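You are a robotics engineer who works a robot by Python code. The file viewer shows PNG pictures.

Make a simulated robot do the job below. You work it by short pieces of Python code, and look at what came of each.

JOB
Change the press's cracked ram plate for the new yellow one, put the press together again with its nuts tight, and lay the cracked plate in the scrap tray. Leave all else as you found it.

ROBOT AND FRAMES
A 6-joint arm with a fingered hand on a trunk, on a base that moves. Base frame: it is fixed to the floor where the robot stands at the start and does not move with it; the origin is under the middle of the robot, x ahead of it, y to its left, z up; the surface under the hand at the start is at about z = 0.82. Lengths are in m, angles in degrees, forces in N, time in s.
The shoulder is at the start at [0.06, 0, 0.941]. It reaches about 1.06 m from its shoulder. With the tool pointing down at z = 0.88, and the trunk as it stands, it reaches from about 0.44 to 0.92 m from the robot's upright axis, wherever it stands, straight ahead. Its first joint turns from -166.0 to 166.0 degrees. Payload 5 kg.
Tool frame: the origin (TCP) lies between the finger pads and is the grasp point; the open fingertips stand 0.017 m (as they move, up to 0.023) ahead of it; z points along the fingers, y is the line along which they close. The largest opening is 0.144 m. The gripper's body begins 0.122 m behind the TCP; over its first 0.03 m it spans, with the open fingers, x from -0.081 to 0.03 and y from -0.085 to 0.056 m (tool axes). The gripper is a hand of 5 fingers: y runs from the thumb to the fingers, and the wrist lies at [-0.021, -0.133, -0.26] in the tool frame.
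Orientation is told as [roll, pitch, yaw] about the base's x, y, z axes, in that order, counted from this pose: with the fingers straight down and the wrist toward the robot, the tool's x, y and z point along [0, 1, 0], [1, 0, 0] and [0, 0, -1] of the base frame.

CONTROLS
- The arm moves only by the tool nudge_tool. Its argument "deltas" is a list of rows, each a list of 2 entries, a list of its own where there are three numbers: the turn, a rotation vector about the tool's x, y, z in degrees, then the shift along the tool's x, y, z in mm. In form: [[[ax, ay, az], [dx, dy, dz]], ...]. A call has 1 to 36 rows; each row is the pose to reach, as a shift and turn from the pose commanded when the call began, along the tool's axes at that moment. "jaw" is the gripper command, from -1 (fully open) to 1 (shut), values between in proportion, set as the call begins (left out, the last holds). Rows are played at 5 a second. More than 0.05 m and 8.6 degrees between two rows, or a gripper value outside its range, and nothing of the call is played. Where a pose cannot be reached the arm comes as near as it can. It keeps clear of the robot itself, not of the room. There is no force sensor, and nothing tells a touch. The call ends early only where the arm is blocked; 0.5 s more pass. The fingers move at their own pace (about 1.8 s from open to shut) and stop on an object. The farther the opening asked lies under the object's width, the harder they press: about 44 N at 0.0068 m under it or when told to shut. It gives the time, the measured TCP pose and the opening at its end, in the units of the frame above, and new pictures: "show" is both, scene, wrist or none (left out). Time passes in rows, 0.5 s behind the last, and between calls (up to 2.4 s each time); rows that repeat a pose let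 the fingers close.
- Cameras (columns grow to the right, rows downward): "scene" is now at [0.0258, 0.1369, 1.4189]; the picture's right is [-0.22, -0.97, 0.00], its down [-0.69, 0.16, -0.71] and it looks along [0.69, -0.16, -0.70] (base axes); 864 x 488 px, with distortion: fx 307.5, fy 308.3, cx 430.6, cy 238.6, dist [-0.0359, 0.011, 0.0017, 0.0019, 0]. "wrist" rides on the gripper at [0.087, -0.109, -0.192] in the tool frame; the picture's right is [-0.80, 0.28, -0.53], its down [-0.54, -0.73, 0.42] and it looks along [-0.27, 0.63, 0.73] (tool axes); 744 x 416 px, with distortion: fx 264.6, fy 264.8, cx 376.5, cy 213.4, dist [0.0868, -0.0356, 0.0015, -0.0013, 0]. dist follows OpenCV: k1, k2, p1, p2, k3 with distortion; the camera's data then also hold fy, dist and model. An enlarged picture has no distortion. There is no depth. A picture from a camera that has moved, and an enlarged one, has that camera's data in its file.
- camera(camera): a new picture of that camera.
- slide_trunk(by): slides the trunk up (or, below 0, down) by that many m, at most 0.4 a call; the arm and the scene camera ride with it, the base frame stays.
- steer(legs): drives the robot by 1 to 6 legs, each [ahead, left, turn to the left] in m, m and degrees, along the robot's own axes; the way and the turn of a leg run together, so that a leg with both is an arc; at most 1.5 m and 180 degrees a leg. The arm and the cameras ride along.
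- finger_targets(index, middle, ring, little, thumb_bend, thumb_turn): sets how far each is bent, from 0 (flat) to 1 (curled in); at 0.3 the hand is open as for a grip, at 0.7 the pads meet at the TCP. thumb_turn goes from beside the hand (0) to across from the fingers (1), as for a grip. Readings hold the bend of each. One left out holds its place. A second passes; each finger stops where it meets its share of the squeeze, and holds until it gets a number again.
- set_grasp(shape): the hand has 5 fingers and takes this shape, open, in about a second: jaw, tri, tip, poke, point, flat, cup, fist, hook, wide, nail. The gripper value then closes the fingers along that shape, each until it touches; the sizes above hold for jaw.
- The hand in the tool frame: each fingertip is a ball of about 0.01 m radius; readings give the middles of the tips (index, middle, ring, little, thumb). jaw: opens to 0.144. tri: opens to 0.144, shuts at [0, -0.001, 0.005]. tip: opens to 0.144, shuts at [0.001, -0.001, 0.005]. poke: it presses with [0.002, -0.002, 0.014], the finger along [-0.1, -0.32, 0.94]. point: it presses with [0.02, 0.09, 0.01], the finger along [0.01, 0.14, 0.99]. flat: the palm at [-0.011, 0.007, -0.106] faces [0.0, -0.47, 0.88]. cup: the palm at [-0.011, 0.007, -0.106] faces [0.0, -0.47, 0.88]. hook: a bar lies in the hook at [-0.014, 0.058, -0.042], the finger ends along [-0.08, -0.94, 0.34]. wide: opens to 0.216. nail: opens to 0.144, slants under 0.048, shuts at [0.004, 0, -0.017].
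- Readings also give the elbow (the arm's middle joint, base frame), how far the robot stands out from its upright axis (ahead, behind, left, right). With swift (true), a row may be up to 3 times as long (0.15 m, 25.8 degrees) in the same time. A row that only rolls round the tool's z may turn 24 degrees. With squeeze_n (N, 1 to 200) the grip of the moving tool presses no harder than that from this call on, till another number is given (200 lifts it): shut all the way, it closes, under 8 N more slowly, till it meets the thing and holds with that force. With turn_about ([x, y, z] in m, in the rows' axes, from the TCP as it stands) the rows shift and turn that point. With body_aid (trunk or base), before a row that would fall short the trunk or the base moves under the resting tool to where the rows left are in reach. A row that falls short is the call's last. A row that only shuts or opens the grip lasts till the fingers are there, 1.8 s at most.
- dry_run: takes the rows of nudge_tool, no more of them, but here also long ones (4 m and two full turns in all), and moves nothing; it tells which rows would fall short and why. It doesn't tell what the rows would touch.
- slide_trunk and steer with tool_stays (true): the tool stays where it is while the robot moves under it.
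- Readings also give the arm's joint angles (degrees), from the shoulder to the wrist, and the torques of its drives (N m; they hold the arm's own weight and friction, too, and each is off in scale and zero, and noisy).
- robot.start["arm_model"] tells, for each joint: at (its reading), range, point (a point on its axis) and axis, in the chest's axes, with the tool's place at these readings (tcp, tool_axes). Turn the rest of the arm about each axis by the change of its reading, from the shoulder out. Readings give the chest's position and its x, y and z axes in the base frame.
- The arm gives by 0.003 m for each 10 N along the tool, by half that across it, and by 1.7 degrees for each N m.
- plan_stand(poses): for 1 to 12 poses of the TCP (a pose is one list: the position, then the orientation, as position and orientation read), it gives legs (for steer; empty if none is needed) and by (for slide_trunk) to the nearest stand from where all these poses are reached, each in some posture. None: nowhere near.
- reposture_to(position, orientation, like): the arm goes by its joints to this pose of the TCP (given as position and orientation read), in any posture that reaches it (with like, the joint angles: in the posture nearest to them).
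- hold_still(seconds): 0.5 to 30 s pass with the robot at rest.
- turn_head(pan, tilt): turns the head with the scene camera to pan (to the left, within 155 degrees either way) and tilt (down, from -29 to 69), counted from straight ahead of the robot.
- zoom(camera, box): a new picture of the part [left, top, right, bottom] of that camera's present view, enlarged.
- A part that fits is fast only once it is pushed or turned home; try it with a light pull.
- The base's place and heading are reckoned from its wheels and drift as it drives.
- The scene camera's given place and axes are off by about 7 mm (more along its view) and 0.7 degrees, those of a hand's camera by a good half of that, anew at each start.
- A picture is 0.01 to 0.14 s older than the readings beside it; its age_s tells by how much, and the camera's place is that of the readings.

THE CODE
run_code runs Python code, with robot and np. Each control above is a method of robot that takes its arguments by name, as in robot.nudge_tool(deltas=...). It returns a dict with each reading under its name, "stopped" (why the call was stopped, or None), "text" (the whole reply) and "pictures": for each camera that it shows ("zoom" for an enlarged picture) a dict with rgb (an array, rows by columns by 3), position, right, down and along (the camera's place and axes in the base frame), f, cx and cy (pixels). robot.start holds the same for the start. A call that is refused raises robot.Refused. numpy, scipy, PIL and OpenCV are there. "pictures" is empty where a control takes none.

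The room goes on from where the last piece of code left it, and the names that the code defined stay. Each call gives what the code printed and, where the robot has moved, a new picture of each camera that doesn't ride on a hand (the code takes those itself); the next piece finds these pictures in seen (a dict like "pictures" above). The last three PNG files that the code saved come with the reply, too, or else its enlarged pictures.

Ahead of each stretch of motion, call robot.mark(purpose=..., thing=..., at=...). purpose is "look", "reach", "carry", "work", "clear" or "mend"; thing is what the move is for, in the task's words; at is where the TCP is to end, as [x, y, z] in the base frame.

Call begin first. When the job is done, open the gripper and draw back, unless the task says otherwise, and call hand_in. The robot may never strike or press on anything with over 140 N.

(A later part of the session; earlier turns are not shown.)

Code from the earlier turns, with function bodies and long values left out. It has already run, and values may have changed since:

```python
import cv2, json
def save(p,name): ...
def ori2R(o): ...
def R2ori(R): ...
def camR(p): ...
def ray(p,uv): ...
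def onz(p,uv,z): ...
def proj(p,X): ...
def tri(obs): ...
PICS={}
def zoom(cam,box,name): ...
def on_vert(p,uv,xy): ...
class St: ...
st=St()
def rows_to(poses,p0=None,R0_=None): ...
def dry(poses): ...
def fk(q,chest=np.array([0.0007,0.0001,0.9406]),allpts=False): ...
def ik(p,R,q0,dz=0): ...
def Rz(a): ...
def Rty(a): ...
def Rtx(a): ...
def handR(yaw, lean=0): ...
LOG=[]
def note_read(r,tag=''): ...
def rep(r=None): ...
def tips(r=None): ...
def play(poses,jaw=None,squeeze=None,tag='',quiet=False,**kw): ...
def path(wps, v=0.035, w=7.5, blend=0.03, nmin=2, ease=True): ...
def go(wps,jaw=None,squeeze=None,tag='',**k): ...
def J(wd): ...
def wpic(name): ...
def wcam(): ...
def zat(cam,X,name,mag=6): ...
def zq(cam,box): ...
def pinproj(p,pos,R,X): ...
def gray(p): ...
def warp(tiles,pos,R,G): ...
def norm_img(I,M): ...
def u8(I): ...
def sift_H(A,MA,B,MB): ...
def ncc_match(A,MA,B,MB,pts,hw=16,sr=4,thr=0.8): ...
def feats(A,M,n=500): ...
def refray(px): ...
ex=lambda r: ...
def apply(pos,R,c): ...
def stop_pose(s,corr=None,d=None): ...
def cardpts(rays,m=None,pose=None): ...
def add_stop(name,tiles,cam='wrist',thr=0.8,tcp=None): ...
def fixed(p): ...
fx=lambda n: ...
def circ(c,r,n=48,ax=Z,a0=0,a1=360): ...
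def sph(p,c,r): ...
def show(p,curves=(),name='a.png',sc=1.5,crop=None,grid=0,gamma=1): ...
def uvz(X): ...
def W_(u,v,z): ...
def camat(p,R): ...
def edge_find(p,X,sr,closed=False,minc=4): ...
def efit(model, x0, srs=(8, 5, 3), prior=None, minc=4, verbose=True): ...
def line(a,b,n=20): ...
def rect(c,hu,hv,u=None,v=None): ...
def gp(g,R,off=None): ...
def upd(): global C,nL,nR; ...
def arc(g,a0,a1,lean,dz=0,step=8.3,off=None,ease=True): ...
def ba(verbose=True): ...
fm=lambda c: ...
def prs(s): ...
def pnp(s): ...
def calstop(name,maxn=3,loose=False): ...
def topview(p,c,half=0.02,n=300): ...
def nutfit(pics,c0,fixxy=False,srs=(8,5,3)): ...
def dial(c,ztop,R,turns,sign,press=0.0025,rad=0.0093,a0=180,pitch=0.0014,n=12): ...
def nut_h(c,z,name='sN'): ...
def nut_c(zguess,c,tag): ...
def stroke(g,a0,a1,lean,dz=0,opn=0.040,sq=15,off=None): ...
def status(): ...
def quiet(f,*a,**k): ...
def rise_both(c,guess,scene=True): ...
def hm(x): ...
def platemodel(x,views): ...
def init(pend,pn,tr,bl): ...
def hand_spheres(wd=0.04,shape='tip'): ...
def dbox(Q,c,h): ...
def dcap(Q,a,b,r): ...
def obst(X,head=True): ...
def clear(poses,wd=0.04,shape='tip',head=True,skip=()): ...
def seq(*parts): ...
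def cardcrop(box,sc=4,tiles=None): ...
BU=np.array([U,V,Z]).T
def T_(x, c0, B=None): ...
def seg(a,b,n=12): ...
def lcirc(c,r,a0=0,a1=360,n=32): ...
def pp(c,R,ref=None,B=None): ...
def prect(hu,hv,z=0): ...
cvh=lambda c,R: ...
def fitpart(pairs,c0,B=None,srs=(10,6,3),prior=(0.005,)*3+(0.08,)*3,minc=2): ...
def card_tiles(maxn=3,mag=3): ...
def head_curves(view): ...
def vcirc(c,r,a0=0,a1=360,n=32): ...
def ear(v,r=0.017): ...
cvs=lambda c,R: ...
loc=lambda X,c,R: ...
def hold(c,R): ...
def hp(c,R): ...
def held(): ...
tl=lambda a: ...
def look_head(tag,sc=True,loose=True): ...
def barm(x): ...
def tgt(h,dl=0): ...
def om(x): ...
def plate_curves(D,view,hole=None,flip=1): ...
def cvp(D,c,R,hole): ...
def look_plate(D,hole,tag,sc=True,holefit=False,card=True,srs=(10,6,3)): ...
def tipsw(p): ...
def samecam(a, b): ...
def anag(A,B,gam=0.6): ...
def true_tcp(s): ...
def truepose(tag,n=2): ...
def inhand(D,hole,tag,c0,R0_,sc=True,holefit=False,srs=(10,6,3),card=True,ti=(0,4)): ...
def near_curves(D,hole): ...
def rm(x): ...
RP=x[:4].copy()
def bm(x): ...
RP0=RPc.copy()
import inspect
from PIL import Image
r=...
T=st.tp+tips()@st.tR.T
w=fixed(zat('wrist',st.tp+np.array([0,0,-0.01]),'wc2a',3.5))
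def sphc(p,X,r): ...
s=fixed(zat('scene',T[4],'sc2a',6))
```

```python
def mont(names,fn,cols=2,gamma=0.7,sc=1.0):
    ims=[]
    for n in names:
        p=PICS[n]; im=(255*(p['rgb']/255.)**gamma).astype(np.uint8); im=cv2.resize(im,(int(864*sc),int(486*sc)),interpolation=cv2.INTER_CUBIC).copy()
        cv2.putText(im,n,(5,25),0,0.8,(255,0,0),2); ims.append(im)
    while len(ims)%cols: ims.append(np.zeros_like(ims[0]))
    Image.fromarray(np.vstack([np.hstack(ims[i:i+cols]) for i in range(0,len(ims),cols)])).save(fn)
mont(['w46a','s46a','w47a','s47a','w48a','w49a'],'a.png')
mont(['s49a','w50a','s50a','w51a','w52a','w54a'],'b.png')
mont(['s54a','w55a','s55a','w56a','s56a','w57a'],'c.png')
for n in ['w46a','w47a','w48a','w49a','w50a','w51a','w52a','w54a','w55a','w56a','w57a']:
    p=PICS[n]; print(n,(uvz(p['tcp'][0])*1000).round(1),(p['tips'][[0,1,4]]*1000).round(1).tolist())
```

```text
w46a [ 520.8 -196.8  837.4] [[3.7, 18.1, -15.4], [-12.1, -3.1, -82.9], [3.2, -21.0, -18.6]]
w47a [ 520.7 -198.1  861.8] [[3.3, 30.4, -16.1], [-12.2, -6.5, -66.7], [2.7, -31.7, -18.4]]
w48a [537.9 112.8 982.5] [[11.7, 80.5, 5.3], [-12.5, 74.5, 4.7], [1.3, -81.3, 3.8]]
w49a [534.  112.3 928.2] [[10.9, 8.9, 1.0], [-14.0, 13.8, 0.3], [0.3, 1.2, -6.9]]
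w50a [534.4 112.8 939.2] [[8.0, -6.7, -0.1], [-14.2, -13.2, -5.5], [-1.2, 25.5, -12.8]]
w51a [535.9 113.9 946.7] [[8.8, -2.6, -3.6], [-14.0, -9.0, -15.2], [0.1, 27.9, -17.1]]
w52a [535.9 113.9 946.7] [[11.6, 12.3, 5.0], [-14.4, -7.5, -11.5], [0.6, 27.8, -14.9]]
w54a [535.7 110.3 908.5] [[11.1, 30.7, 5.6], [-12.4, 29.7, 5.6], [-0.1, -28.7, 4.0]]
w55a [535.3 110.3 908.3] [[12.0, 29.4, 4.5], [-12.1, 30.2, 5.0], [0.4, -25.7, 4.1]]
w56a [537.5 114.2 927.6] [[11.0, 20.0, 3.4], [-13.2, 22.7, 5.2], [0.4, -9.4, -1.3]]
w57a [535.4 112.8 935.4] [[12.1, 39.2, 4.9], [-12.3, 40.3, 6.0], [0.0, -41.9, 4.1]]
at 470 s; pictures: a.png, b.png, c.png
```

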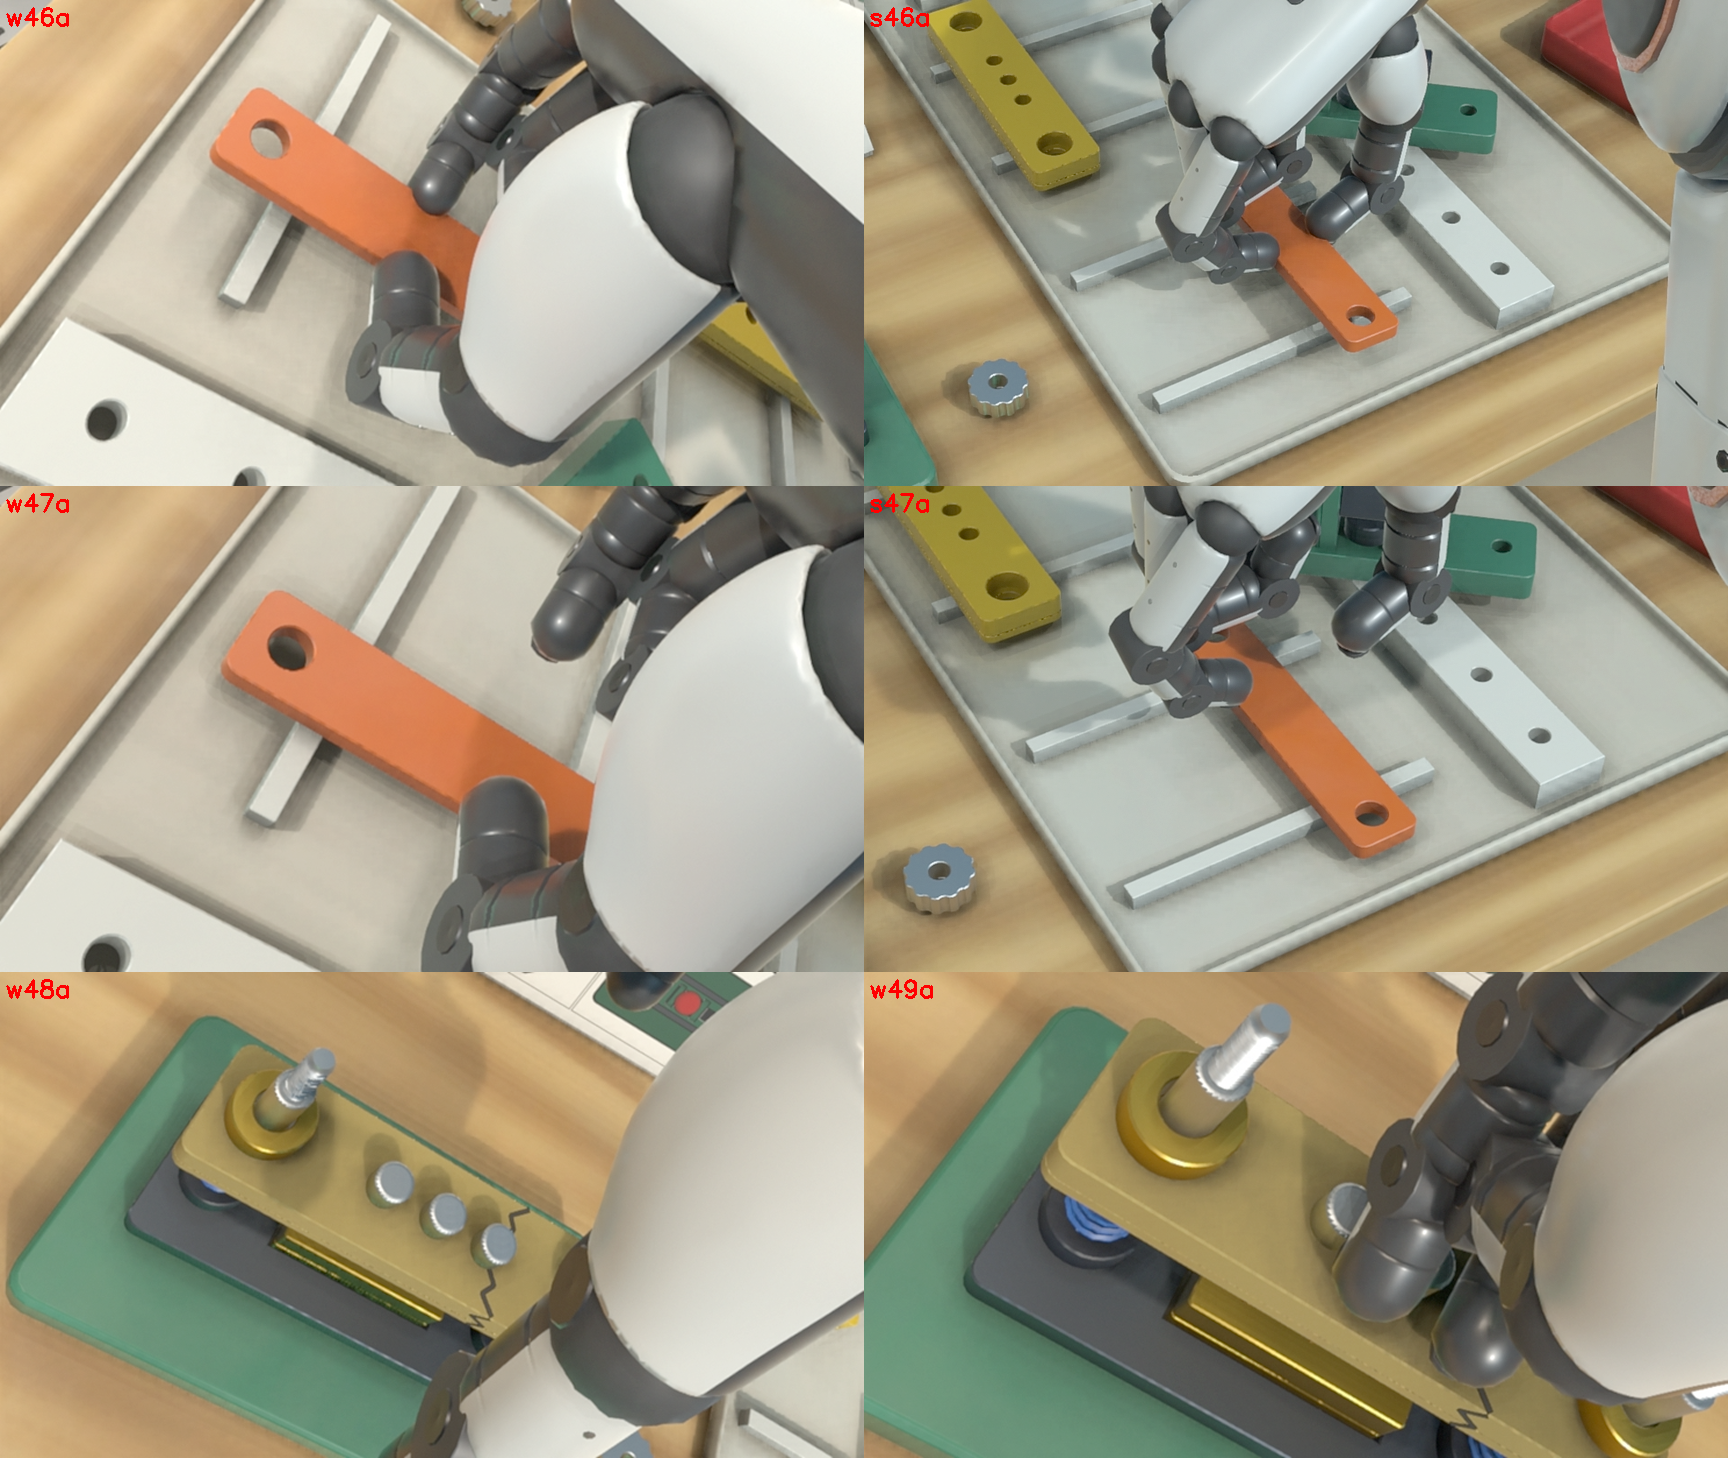

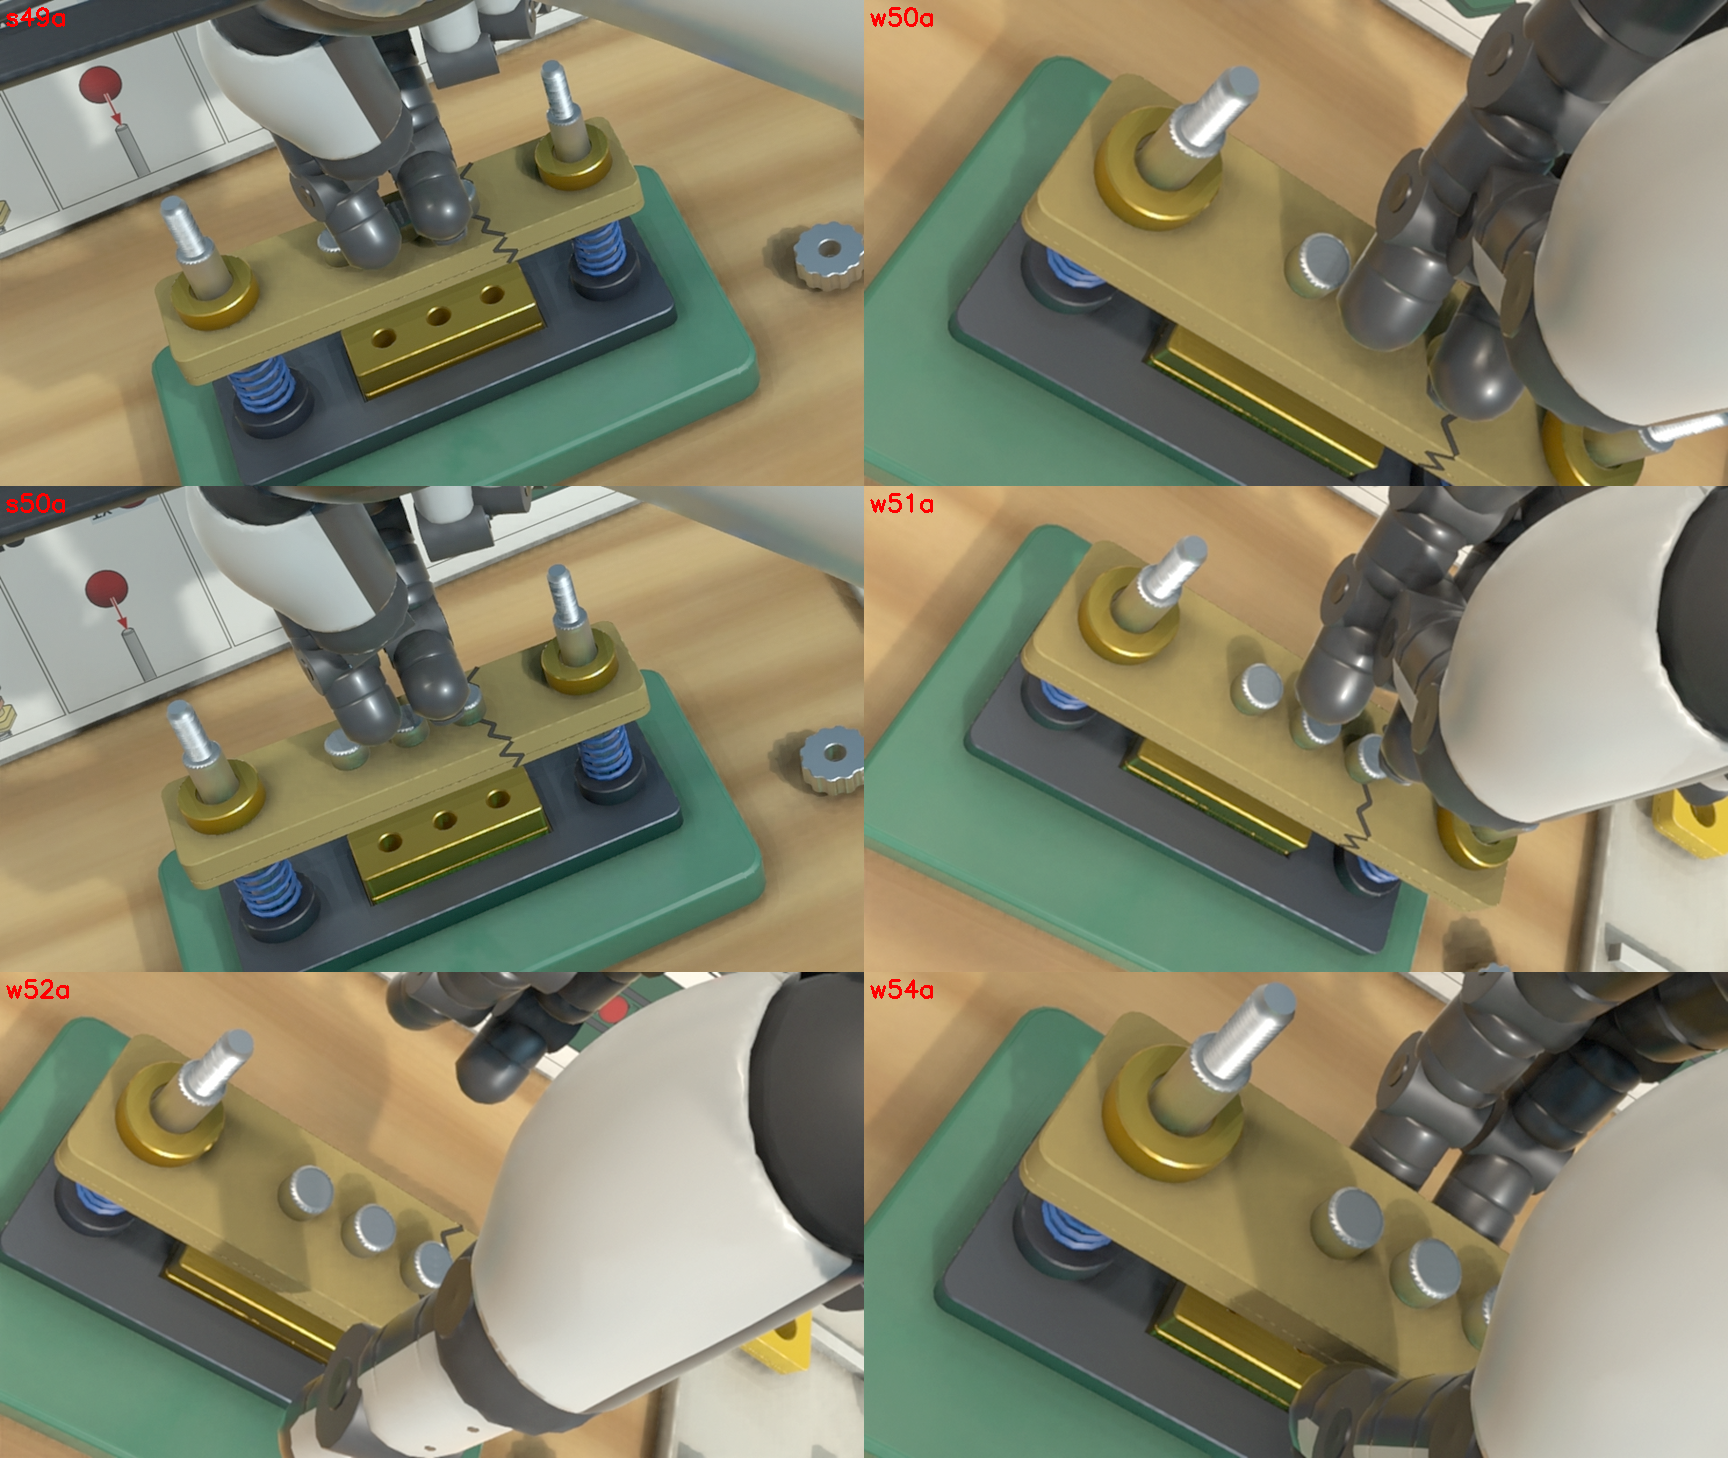

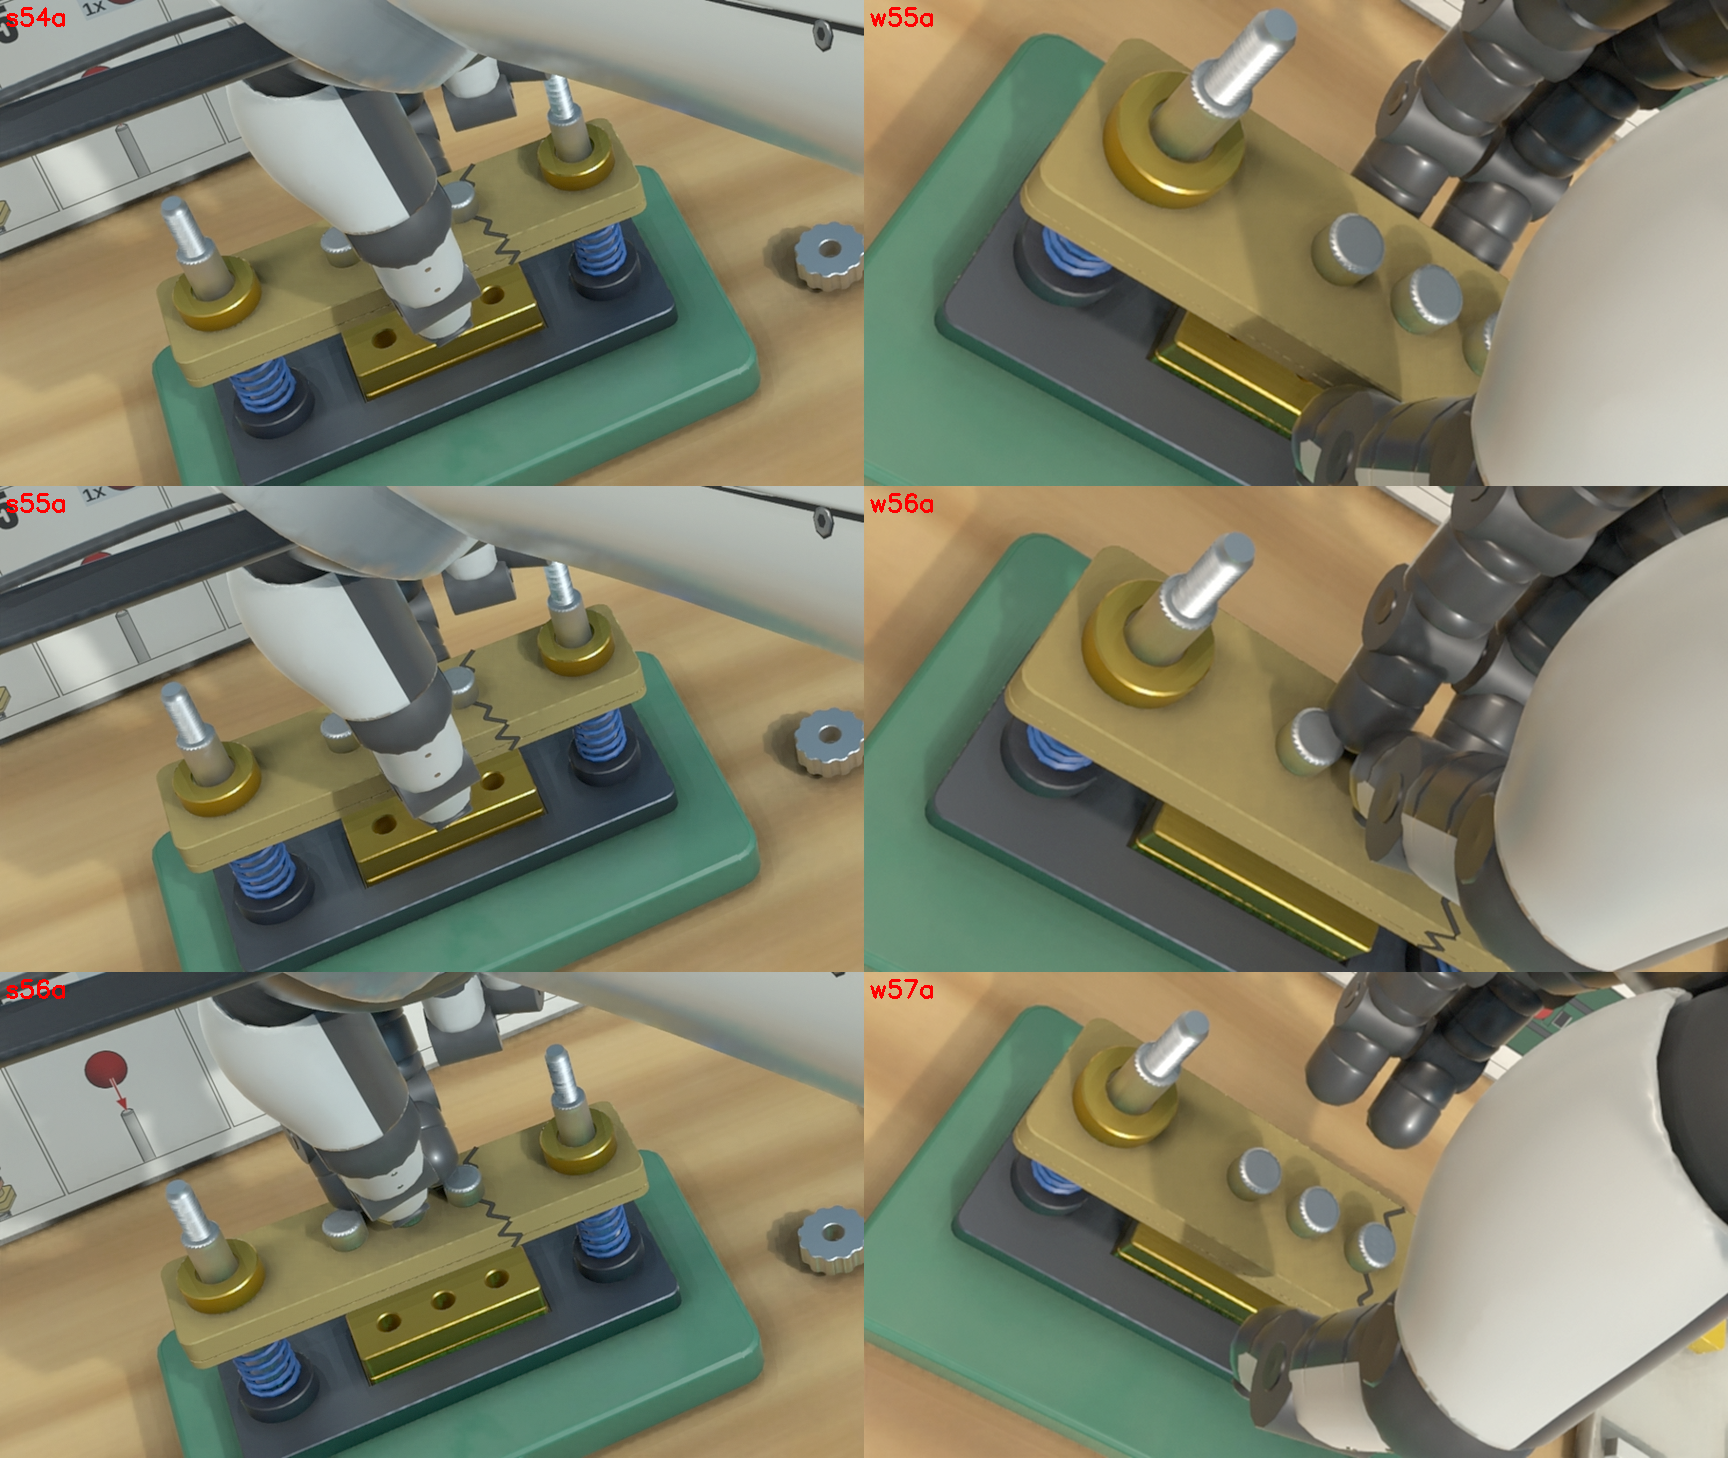

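```python
for i,l in enumerate(LOG[:100]):
    if not (i<26 or i>78): continue
    r=l['r']; p=np.array(r['position']); 
    ft=np.array(r['fingertips']); e=l['cR'].T@(p-l['cp'])
    print(i,l['tag'],r['clock'],r.get('shape'),'z',(l['cp'][2]*1000).round(1),'errT',(e*1000).round(1),'w',r['width'],'i',(ft[0]*1000).round(1),'m',(ft[1]*1000).round(1),'t',(ft[4]*1000).round(1), r['bend'])
for i,l in enumerate(LOG):
    if i>99: print(i,l['r']['joint torques'],l['r']['bend'])
mont(['w36a','w37a','w38a','w39a','w40a','w41a'],'a.png')
mont(['s36a','s37a','s38a','s39a','s40a','s41a'],'b.png')
mont(['w43a','s43a','w44a','s44a','w45a','s45a'],'c.png')
for n in ['w35a','w36a','w37a','w38a','w39a','w40a','w41a','w43a','w44a','w45a']:
    p=PICS[n]; print(n,(uvz(p['tcp'][0])*1000).round(1),(p['tips'][[0,1,4]]*1000).round(1).tolist())
```

```text
z 977.7 errT [-1.5  1.1  0.6] w 0.0243 i [ 0.3 21.8  4.8] m [-11.9  -1.9 -83.9] t [  0.2 -22.2   4.4] [0.63, 1.0, 1.0, 1.0, 0.64, 1.0]
22  73.2 tip z 975.9 errT [-0.7  1.1 -1.2] w 0.0414 i [ 0.5 30.8  6.3] m [-11.6  -6.1 -66.9] t [  0.3 -31.7   4.1] [0.58, 0.93, 0.95, 0.96, 0.59, 1.0]
23  77.1 tip z 978.1 errT [-1.7 -0.8  0.8] w 0.0232 i [ 0.1 21.4  6.3] m [-12.2  -3.  -83.9] t [  0.2 -21.7   3.4] [0.63, 1.0, 1.0, 1.0, 0.64, 1.0]
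24  81.0 tip z 976.1 errT [-0.1  0.4  0.6] w 0.0405 i [ 0.7 29.9  5.6] m [-12.7  -5.7 -68. ] t [  0.  -32.4   4.7] [0.58, 0.93, 0.95, 0.96, 0.59, 1.0]
25  84.9 tip z 978.3 errT [-2.  -0.4  2.3] w 0.0205 i [ 1.6 20.4  5.5] m [-11.9  -2.7 -82.2] t [ -0.2 -22.2   4.3] [0.62, 1.0, 1.0, 1.0, 0.63, 1.0]
79  304.8 tip z 836.2 errT [-0.1  0.6 -0.4] w 0.0203 i [ 0.2 20.6  5.5] m [-12.   -3.3 -83.4] t [  0.2 -20.    4. ] [0.64, 1.0, 1.0, 1.0, 0.65, 1.0]
80  305.1 tip z 834.4 errT [-1.2  0.5 -1.7] w 0.0206 i [ 0.2 18.9  5.2] m [-12.   -3.3 -83.4] t [ -0.1 -21.1   4.3] [0.64, 1.0, 1.0, 1.0, 0.65, 1.0]
81  306.6 tip z 834.4 errT [-1.6  0.1 -0.6] w 0.0494 i [ 0.  34.9  5.1] m [-11.7  -5.2 -68.4] t [ -0.4 -33.3   4.2] [0.55, 0.93, 0.96, 0.97, 0.57, 1.0]
82  311.7 tip z 1014.5 errT [0.2 1.3 1.2] w 0.043 i [-0.5 31.7  6.1] m [-12.6  -6.4 -68.1] t [  0.5 -33.3   3.8] [0.57, 0.93, 0.95, 0.96, 0.58, 1.0]
83  312.6 tri z 1014.5 errT [0.3 1.4 1.4] w 0.136 i [11.  76.8  6.5] m [-12.3  78.    6.2] t [ -0.2 -80.1   3.9] [0.31, 0.32, 0.95, 0.96, 0.33, 0.99]
84  319.7 tri z 954.3 errT [-1.7  0.3  0.8] w 0.055 i [11.7 37.6  5.6] m [-11.6  38.4   5.6] t [ -0.1 -39.    4.3] [0.54, 0.54, 0.95, 0.96, 0.54, 1.0]
85  322.0 tri z 954.3 errT [-0.6 -0.8  2.2] w 0.0319 i [12.4 28.1  5.5] m [-11.6  28.2   4.8] t [ -0.3 -26.7   5.2] [0.6, 0.6, 1.0, 1.0, 0.61, 1.0]
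86  323.3 tri z 967.3 errT [ 0.3 -0.6  3.9] w 0.0297 i [11.9 24.5  4.3] m [-12.2  24.5   5.1] t [  0.3 -23.    2.8] [0.62, 0.62, 1.0, 1.0, 0.62, 1.0]
87  324.6 tri z 953.3 errT [ 0.9  0.8 -5.3] w 0.0264 i [13.2 23.8  5.2] m [-13.9  24.8   5.7] t [  0.3 -23.    2.8] [0.62, 0.62, 1.0, 1.0, 0.62, 1.0]
88  332.3 tri z 957.3 errT [-2.4 -0.8 -0.2] w 0.0452 i [12.1 33.7  5.1] m [-13.3  33.3   6.2] t [ -0.2 -32.8   3.4] [0.57, 0.57, 1.0, 1.0, 0.57, 1.0]
89  336.7 tri z 1037.5 errT [ 0.7 -1.3 -0.2] w 0.0495 i [12.9 34.8  6.4] m [-13.  35.   6.] t [  0.4 -37.2   5.6] [0.56, 0.56, 0.95, 0.96, 0.57, 1.0]
90  339.2 tri z 988.9 errT [ 0.1 -0.8 -0. ] w 0.0719 i [11.6 46.6  6. ] m [-12.9  46.7   6.4] t [  0.  -48.2   5.3] [0.49, 0.49, 0.95, 0.96, 0.5, 1.0]
91  344.3 tri z 988.9 errT [-0.9 -0.8  1.3] w 0.0429 i [12.3 35.2  5.7] m [-12.1  35.1   6.6] t [ -0.5 -34.8   3.7] [0.56, 0.56, 1.0, 1.0, 0.57, 1.0]
92  348.8 tri z 998.9 errT [-0.7 -0.1  3.8] w 0.0421 i [14.  34.1  5.8] m [-13.7  34.2   6.2] t [ -0.5 -34.8   3.7] [0.56, 0.56, 1.0, 1.0, 0.57, 1.0]
93  359.5 tri z 1034.7 errT [-0.9 -0.1  5.4] w 0.0428 i [12.2 34.5  5.6] m [-13.   33.8   6.3] t [  1.4 -34.8   5. ] [0.56, 0.57, 1.0, 1.0, 0.57, 1.0]
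94  369.6 tri z 923.0 errT [0.2 0.2 5.9] w 0.0422 i [12.  33.7  5.9] m [-13.   33.8   6.3] t [ -0.3 -35.    5.4] [0.56, 0.57, 1.0, 1.0, 0.57, 1.0]
95  374.6 tri z 905.5 errT [ 0.3 -1.3  4.3] w 0.0427 i [13.  34.   5.9] m [-11.5  33.5   5.8] t [ -0.6 -36.    4.9] [0.57, 0.57, 1.0, 1.0, 0.57, 1.0]
96  380.7 tri z 896.5 errT [-0.7 -0.8  3.7] w 0.0422 i [13.  34.   5.9] m [-11.5  33.5   5.8] t [ -0.6 -36.    4.9] [0.56, 0.57, 1.0, 1.0, 0.57, 1.0]
97  385.4 tri z 887.9 errT [-2.2  0.4  2.1] w 0.0423 i [13.  34.   5.9] m [-11.5  33.5   5.8] t [ -0.6 -36.    4.9] [0.57, 0.57, 1.0, 1.0, 0.57, 1.0]
98  390.2 tri z 886.4 errT [-0.9 -0.9  1. ] w 0.0744 i [12.3 46.8  5.3] m [-11.5  47.3   5.8] t [  0.5 -49.1   3.6] [0.49, 0.49, 0.95, 0.96, 0.49, 1.0]
99  391.4 tri z 931.4 errT [ 0.3 -0.2 -0.5] w 0.0744 i [12.3 46.8  5.3] m [-11.5  47.3   5.8] t [  0.5 -49.1   3.6] [0.49, 0.49, 0.95, 0.96, 0.49, 1.0]
100 [0.83, -19.97, 0.3, -26.18, -0.6, -1.71, -0.05] [0.57, 0.58, 0.95, 0.96, 0.58, 1.0]
101 [0.74, -21.53, 0.3, -25.75, -0.57, -1.64, -0.01] [0.57, 0.58, 0.95, 0.96, 0.58, 1.0]
102 [0.4, -21.23, 0.55, -25.48, -0.63, -1.58, 0.0] [0.64, 0.64, 0.99, 1.0, 0.65, 1.0]
103 [0.06, -19.6, 0.5, -25.35, -0.52, -1.47, -0.07] [0.71, 0.71, 1.0, 1.0, 0.73, 1.0]
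104 [0.72, -21.16, 0.33, -25.74, -0.56, -1.69, -0.06] [0.58, 0.58, 0.95, 0.96, 0.58, 1.0]
105 [-0.1, -15.01, 0.29, -19.96, -0.26, -1.02, -0.08] [0.64, 0.63, 0.96, 0.97, 0.63, 1.0]
106 [-1.06, -22.27, 0.3, -26.03, -0.26, -1.43, -0.07] [0.67, 0.66, 1.0, 1.0, 0.65, 1.0]
107 [-0.2, -21.48, 0.43, -25.81, -0.77, -1.65, 0.04] [0.58, 0.58, 0.95, 0.96, 0.58, 1.0]
108 [0.18, -18.99, 0.35, -24.17, -0.62, -1.21, -0.1] [0.61, 0.61, 0.96, 0.97, 0.61, 1.0]
109 [-0.09, -17.75, 0.3, -22.92, -0.69, -1.31, -0.02] [0.64, 0.65, 0.99, 1.0, 0.62, 1.0]
110 [0.02, -20.9, 0.26, -25.52, -0.62, -1.6, 0.05] [0.65, 0.65, 1.0, 1.0, 0.64, 1.0]
111 [0.47, -22.79, 0.35, -27.86, -0.55, -1.8, 0.0] [0.65, 0.65, 1.0, 1.0, 0.64, 1.0]
112 [-1.0, -21.62, 0.42, -28.21, -0.25, -1.74, 0.08] [0.65, 0.65, 1.0, 1.0, 0.65, 1.0]
113 [0.03, -19.52, 0.46, -25.62, -0.38, -1.73, 0.02] [0.65, 0.65, 1.0, 1.0, 0.65, 1.0]
114 [-0.22, -19.85, 0.32, -26.32, -0.78, -1.56, 0.03] [0.58, 0.58, 0.95, 0.96, 0.58, 1.0]
115 [0.21, -20.51, 0.38, -26.1, -0.61, -1.62, -0.05] [0.31, 0.92, 0.95, 0.96, 0.34, 0.98]
116 [0.32, -20.48, 0.28, -26.26, -0.75, -1.59, -0.01] [0.69, 0.93, 0.95, 0.96, 0.48, 1.0]
117 [-0.08, -21.5, 0.38, -25.72, -0.78, -1.53, 0.02] [0.69, 0.93, 0.95, 0.96, 0.48, 1.0]
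118 [-0.1, -20.86, 0.23, -25.08, -0.32, -1.35, -0.07] [0.73, 0.97, 0.98, 1.0, 0.49, 1.0]
119 [-0.57, -22.3, 0.25, -27.18, -0.62, -1.55, 0.07] [0.73, 1.0, 1.0, 1.0, 0.49, 1.0]
120 [0.72, -22.7, 0.38, -28.38, -0.61, -1.79, -0.01] [0.73, 1.0, 1.0, 1.0, 0.49, 1.0]
121 [0.85, -40.04, 0.26, -21.11, 2.45, 1.86, -0.02] [0.73, 1.0, 1.0, 1.0, 0.49, 1.0]
122 [-0.69, -34.95, 0.24, -18.47, 2.24, 1.33, -0.1] [0.73, 0.98, 1.0, 1.0, 0.49, 1.0]
123 [-0.04, -36.83, 0.43, -20.83, 2.33, 1.6, 0.02] [0.69, 0.93, 0.95, 0.96, 0.48, 1.0]
124 [0.49, -20.06, 0.31, -26.2, -0.67, -1.71, -0.04] [0.69, 0.93, 0.95, 0.96, 0.48, 1.0]
125 [0.24, -21.1, 0.28, -26.51, -0.78, -1.67, 0.04] [0.31, 0.34, 0.95, 0.96, 0.31, 0.97]
126 [-0.1, -21.74, 0.25, -25.35, -0.82, -1.52, 0.04] [0.55, 0.55, 0.95, 0.96, 0.54, 1.0]
127 [0.69, 2.63, 0.3, -8.05, -0.41, -1.23, -0.01] [0.71, 0.7, 0.98, 0.99, 0.81, 1.0]
128 [0.67, -21.24, 0.47, -25.77, -0.55, -1.72, -0.01] [0.74, 0.76, 1.0, 1.0, 0.84, 1.0]
129 [0.36, -19.78, 0.28, -26.44, -0.72, -1.65, -0.05] [0.74, 0.77, 0.95, 0.96, 0.82, 1.0]
130 [0.23, -20.59, 0.36, -26.01, -0.74, -1.63, 0.0] [0.74, 0.77, 0.95, 0.96, 0.81, 1.0]
131 [0.15, -20.31, 0.37, -26.35, -0.71, -1.61, -0.02] [0.7, 0.76, 0.95, 0.96, 0.82, 1.0]
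132 [-0.2, -13.55, 0.41, -16.52, -0.22, -0.73, -0.19] [0.61, 0.61, 0.97, 0.98, 0.58, 1.0]
133 [-0.43, -20.99, 0.26, -25.01, -0.37, -1.25, 0.01] [0.59, 0.59, 1.0, 1.0, 0.6, 1.0]
134 [-0.56, -21.58, 0.29, -25.62, -0.42, -1.47, 0.06] [0.59, 0.59, 1.0, 1.0, 0.6, 1.0]
135 [0.36, -9.14, 0.3, -12.63, -0.27, -0.04, -0.24] [0.65, 0.63, 1.0, 1.0, 0.65, 1.0]
136 [0.25, -20.23, 0.24, -25.77, -0.78, -1.63, 0.03] [0.53, 0.54, 0.95, 0.96, 0.53, 1.0]
w35a [537.2 112.9 943.2] [[11.7, 16.8, 4.5], [-13.3, 19.0, 5.1], [-0.5, -14.4, 1.8]]
w36a [535.8 111.6 926. ] [[11.6, 26.2, 5.3], [-12.1, 26.1, 5.1], [-0.2, -25.6, 4.2]]
w37a [536.3 110.2 930. ] [[11.7, 21.1, 5.0], [-13.5, 21.1, 3.9], [0.1, -19.9, 3.1]]
w38a [536.7 110.7 933.5] [[12.4, 19.0, 4.8], [-12.0, 20.5, 5.3], [1.0, -20.4, 3.2]]
w39a [536.5 111.1 936. ] [[12.4, 19.0, 4.8], [-12.0, 20.5, 5.3], [-0.5, -19.5, 2.9]]
w40a [537.2 110.9 941.3] [[12.0, 20.0, 5.1], [-12.0, 20.5, 5.3], [-0.3, -19.7, 3.9]]
w41a [536.7 111.3 954. ] [[4.1, 31.6, -16.5], [-13.5, -5.1, -66.3], [1.4, -33.3, -18.3]]
w43a [538.  109.6 914. ] [[3.4, 19.6, -17.2], [-12.0, -6.1, -75.5], [4.5, -20.7, -18.5]]
w44a [538.3 109.5 923.4] [[3.7, 18.1, -15.4], [-12.1, -3.1, -82.9], [3.2, -21.0, -18.6]]
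w45a [538.6 109.3 953.4] [[3.7, 18.1, -15.4], [-12.1, -3.1, -82.9], [3.2, -21.0, -18.6]]
at 470 s; pictures: a.png, b.png, c.png
```

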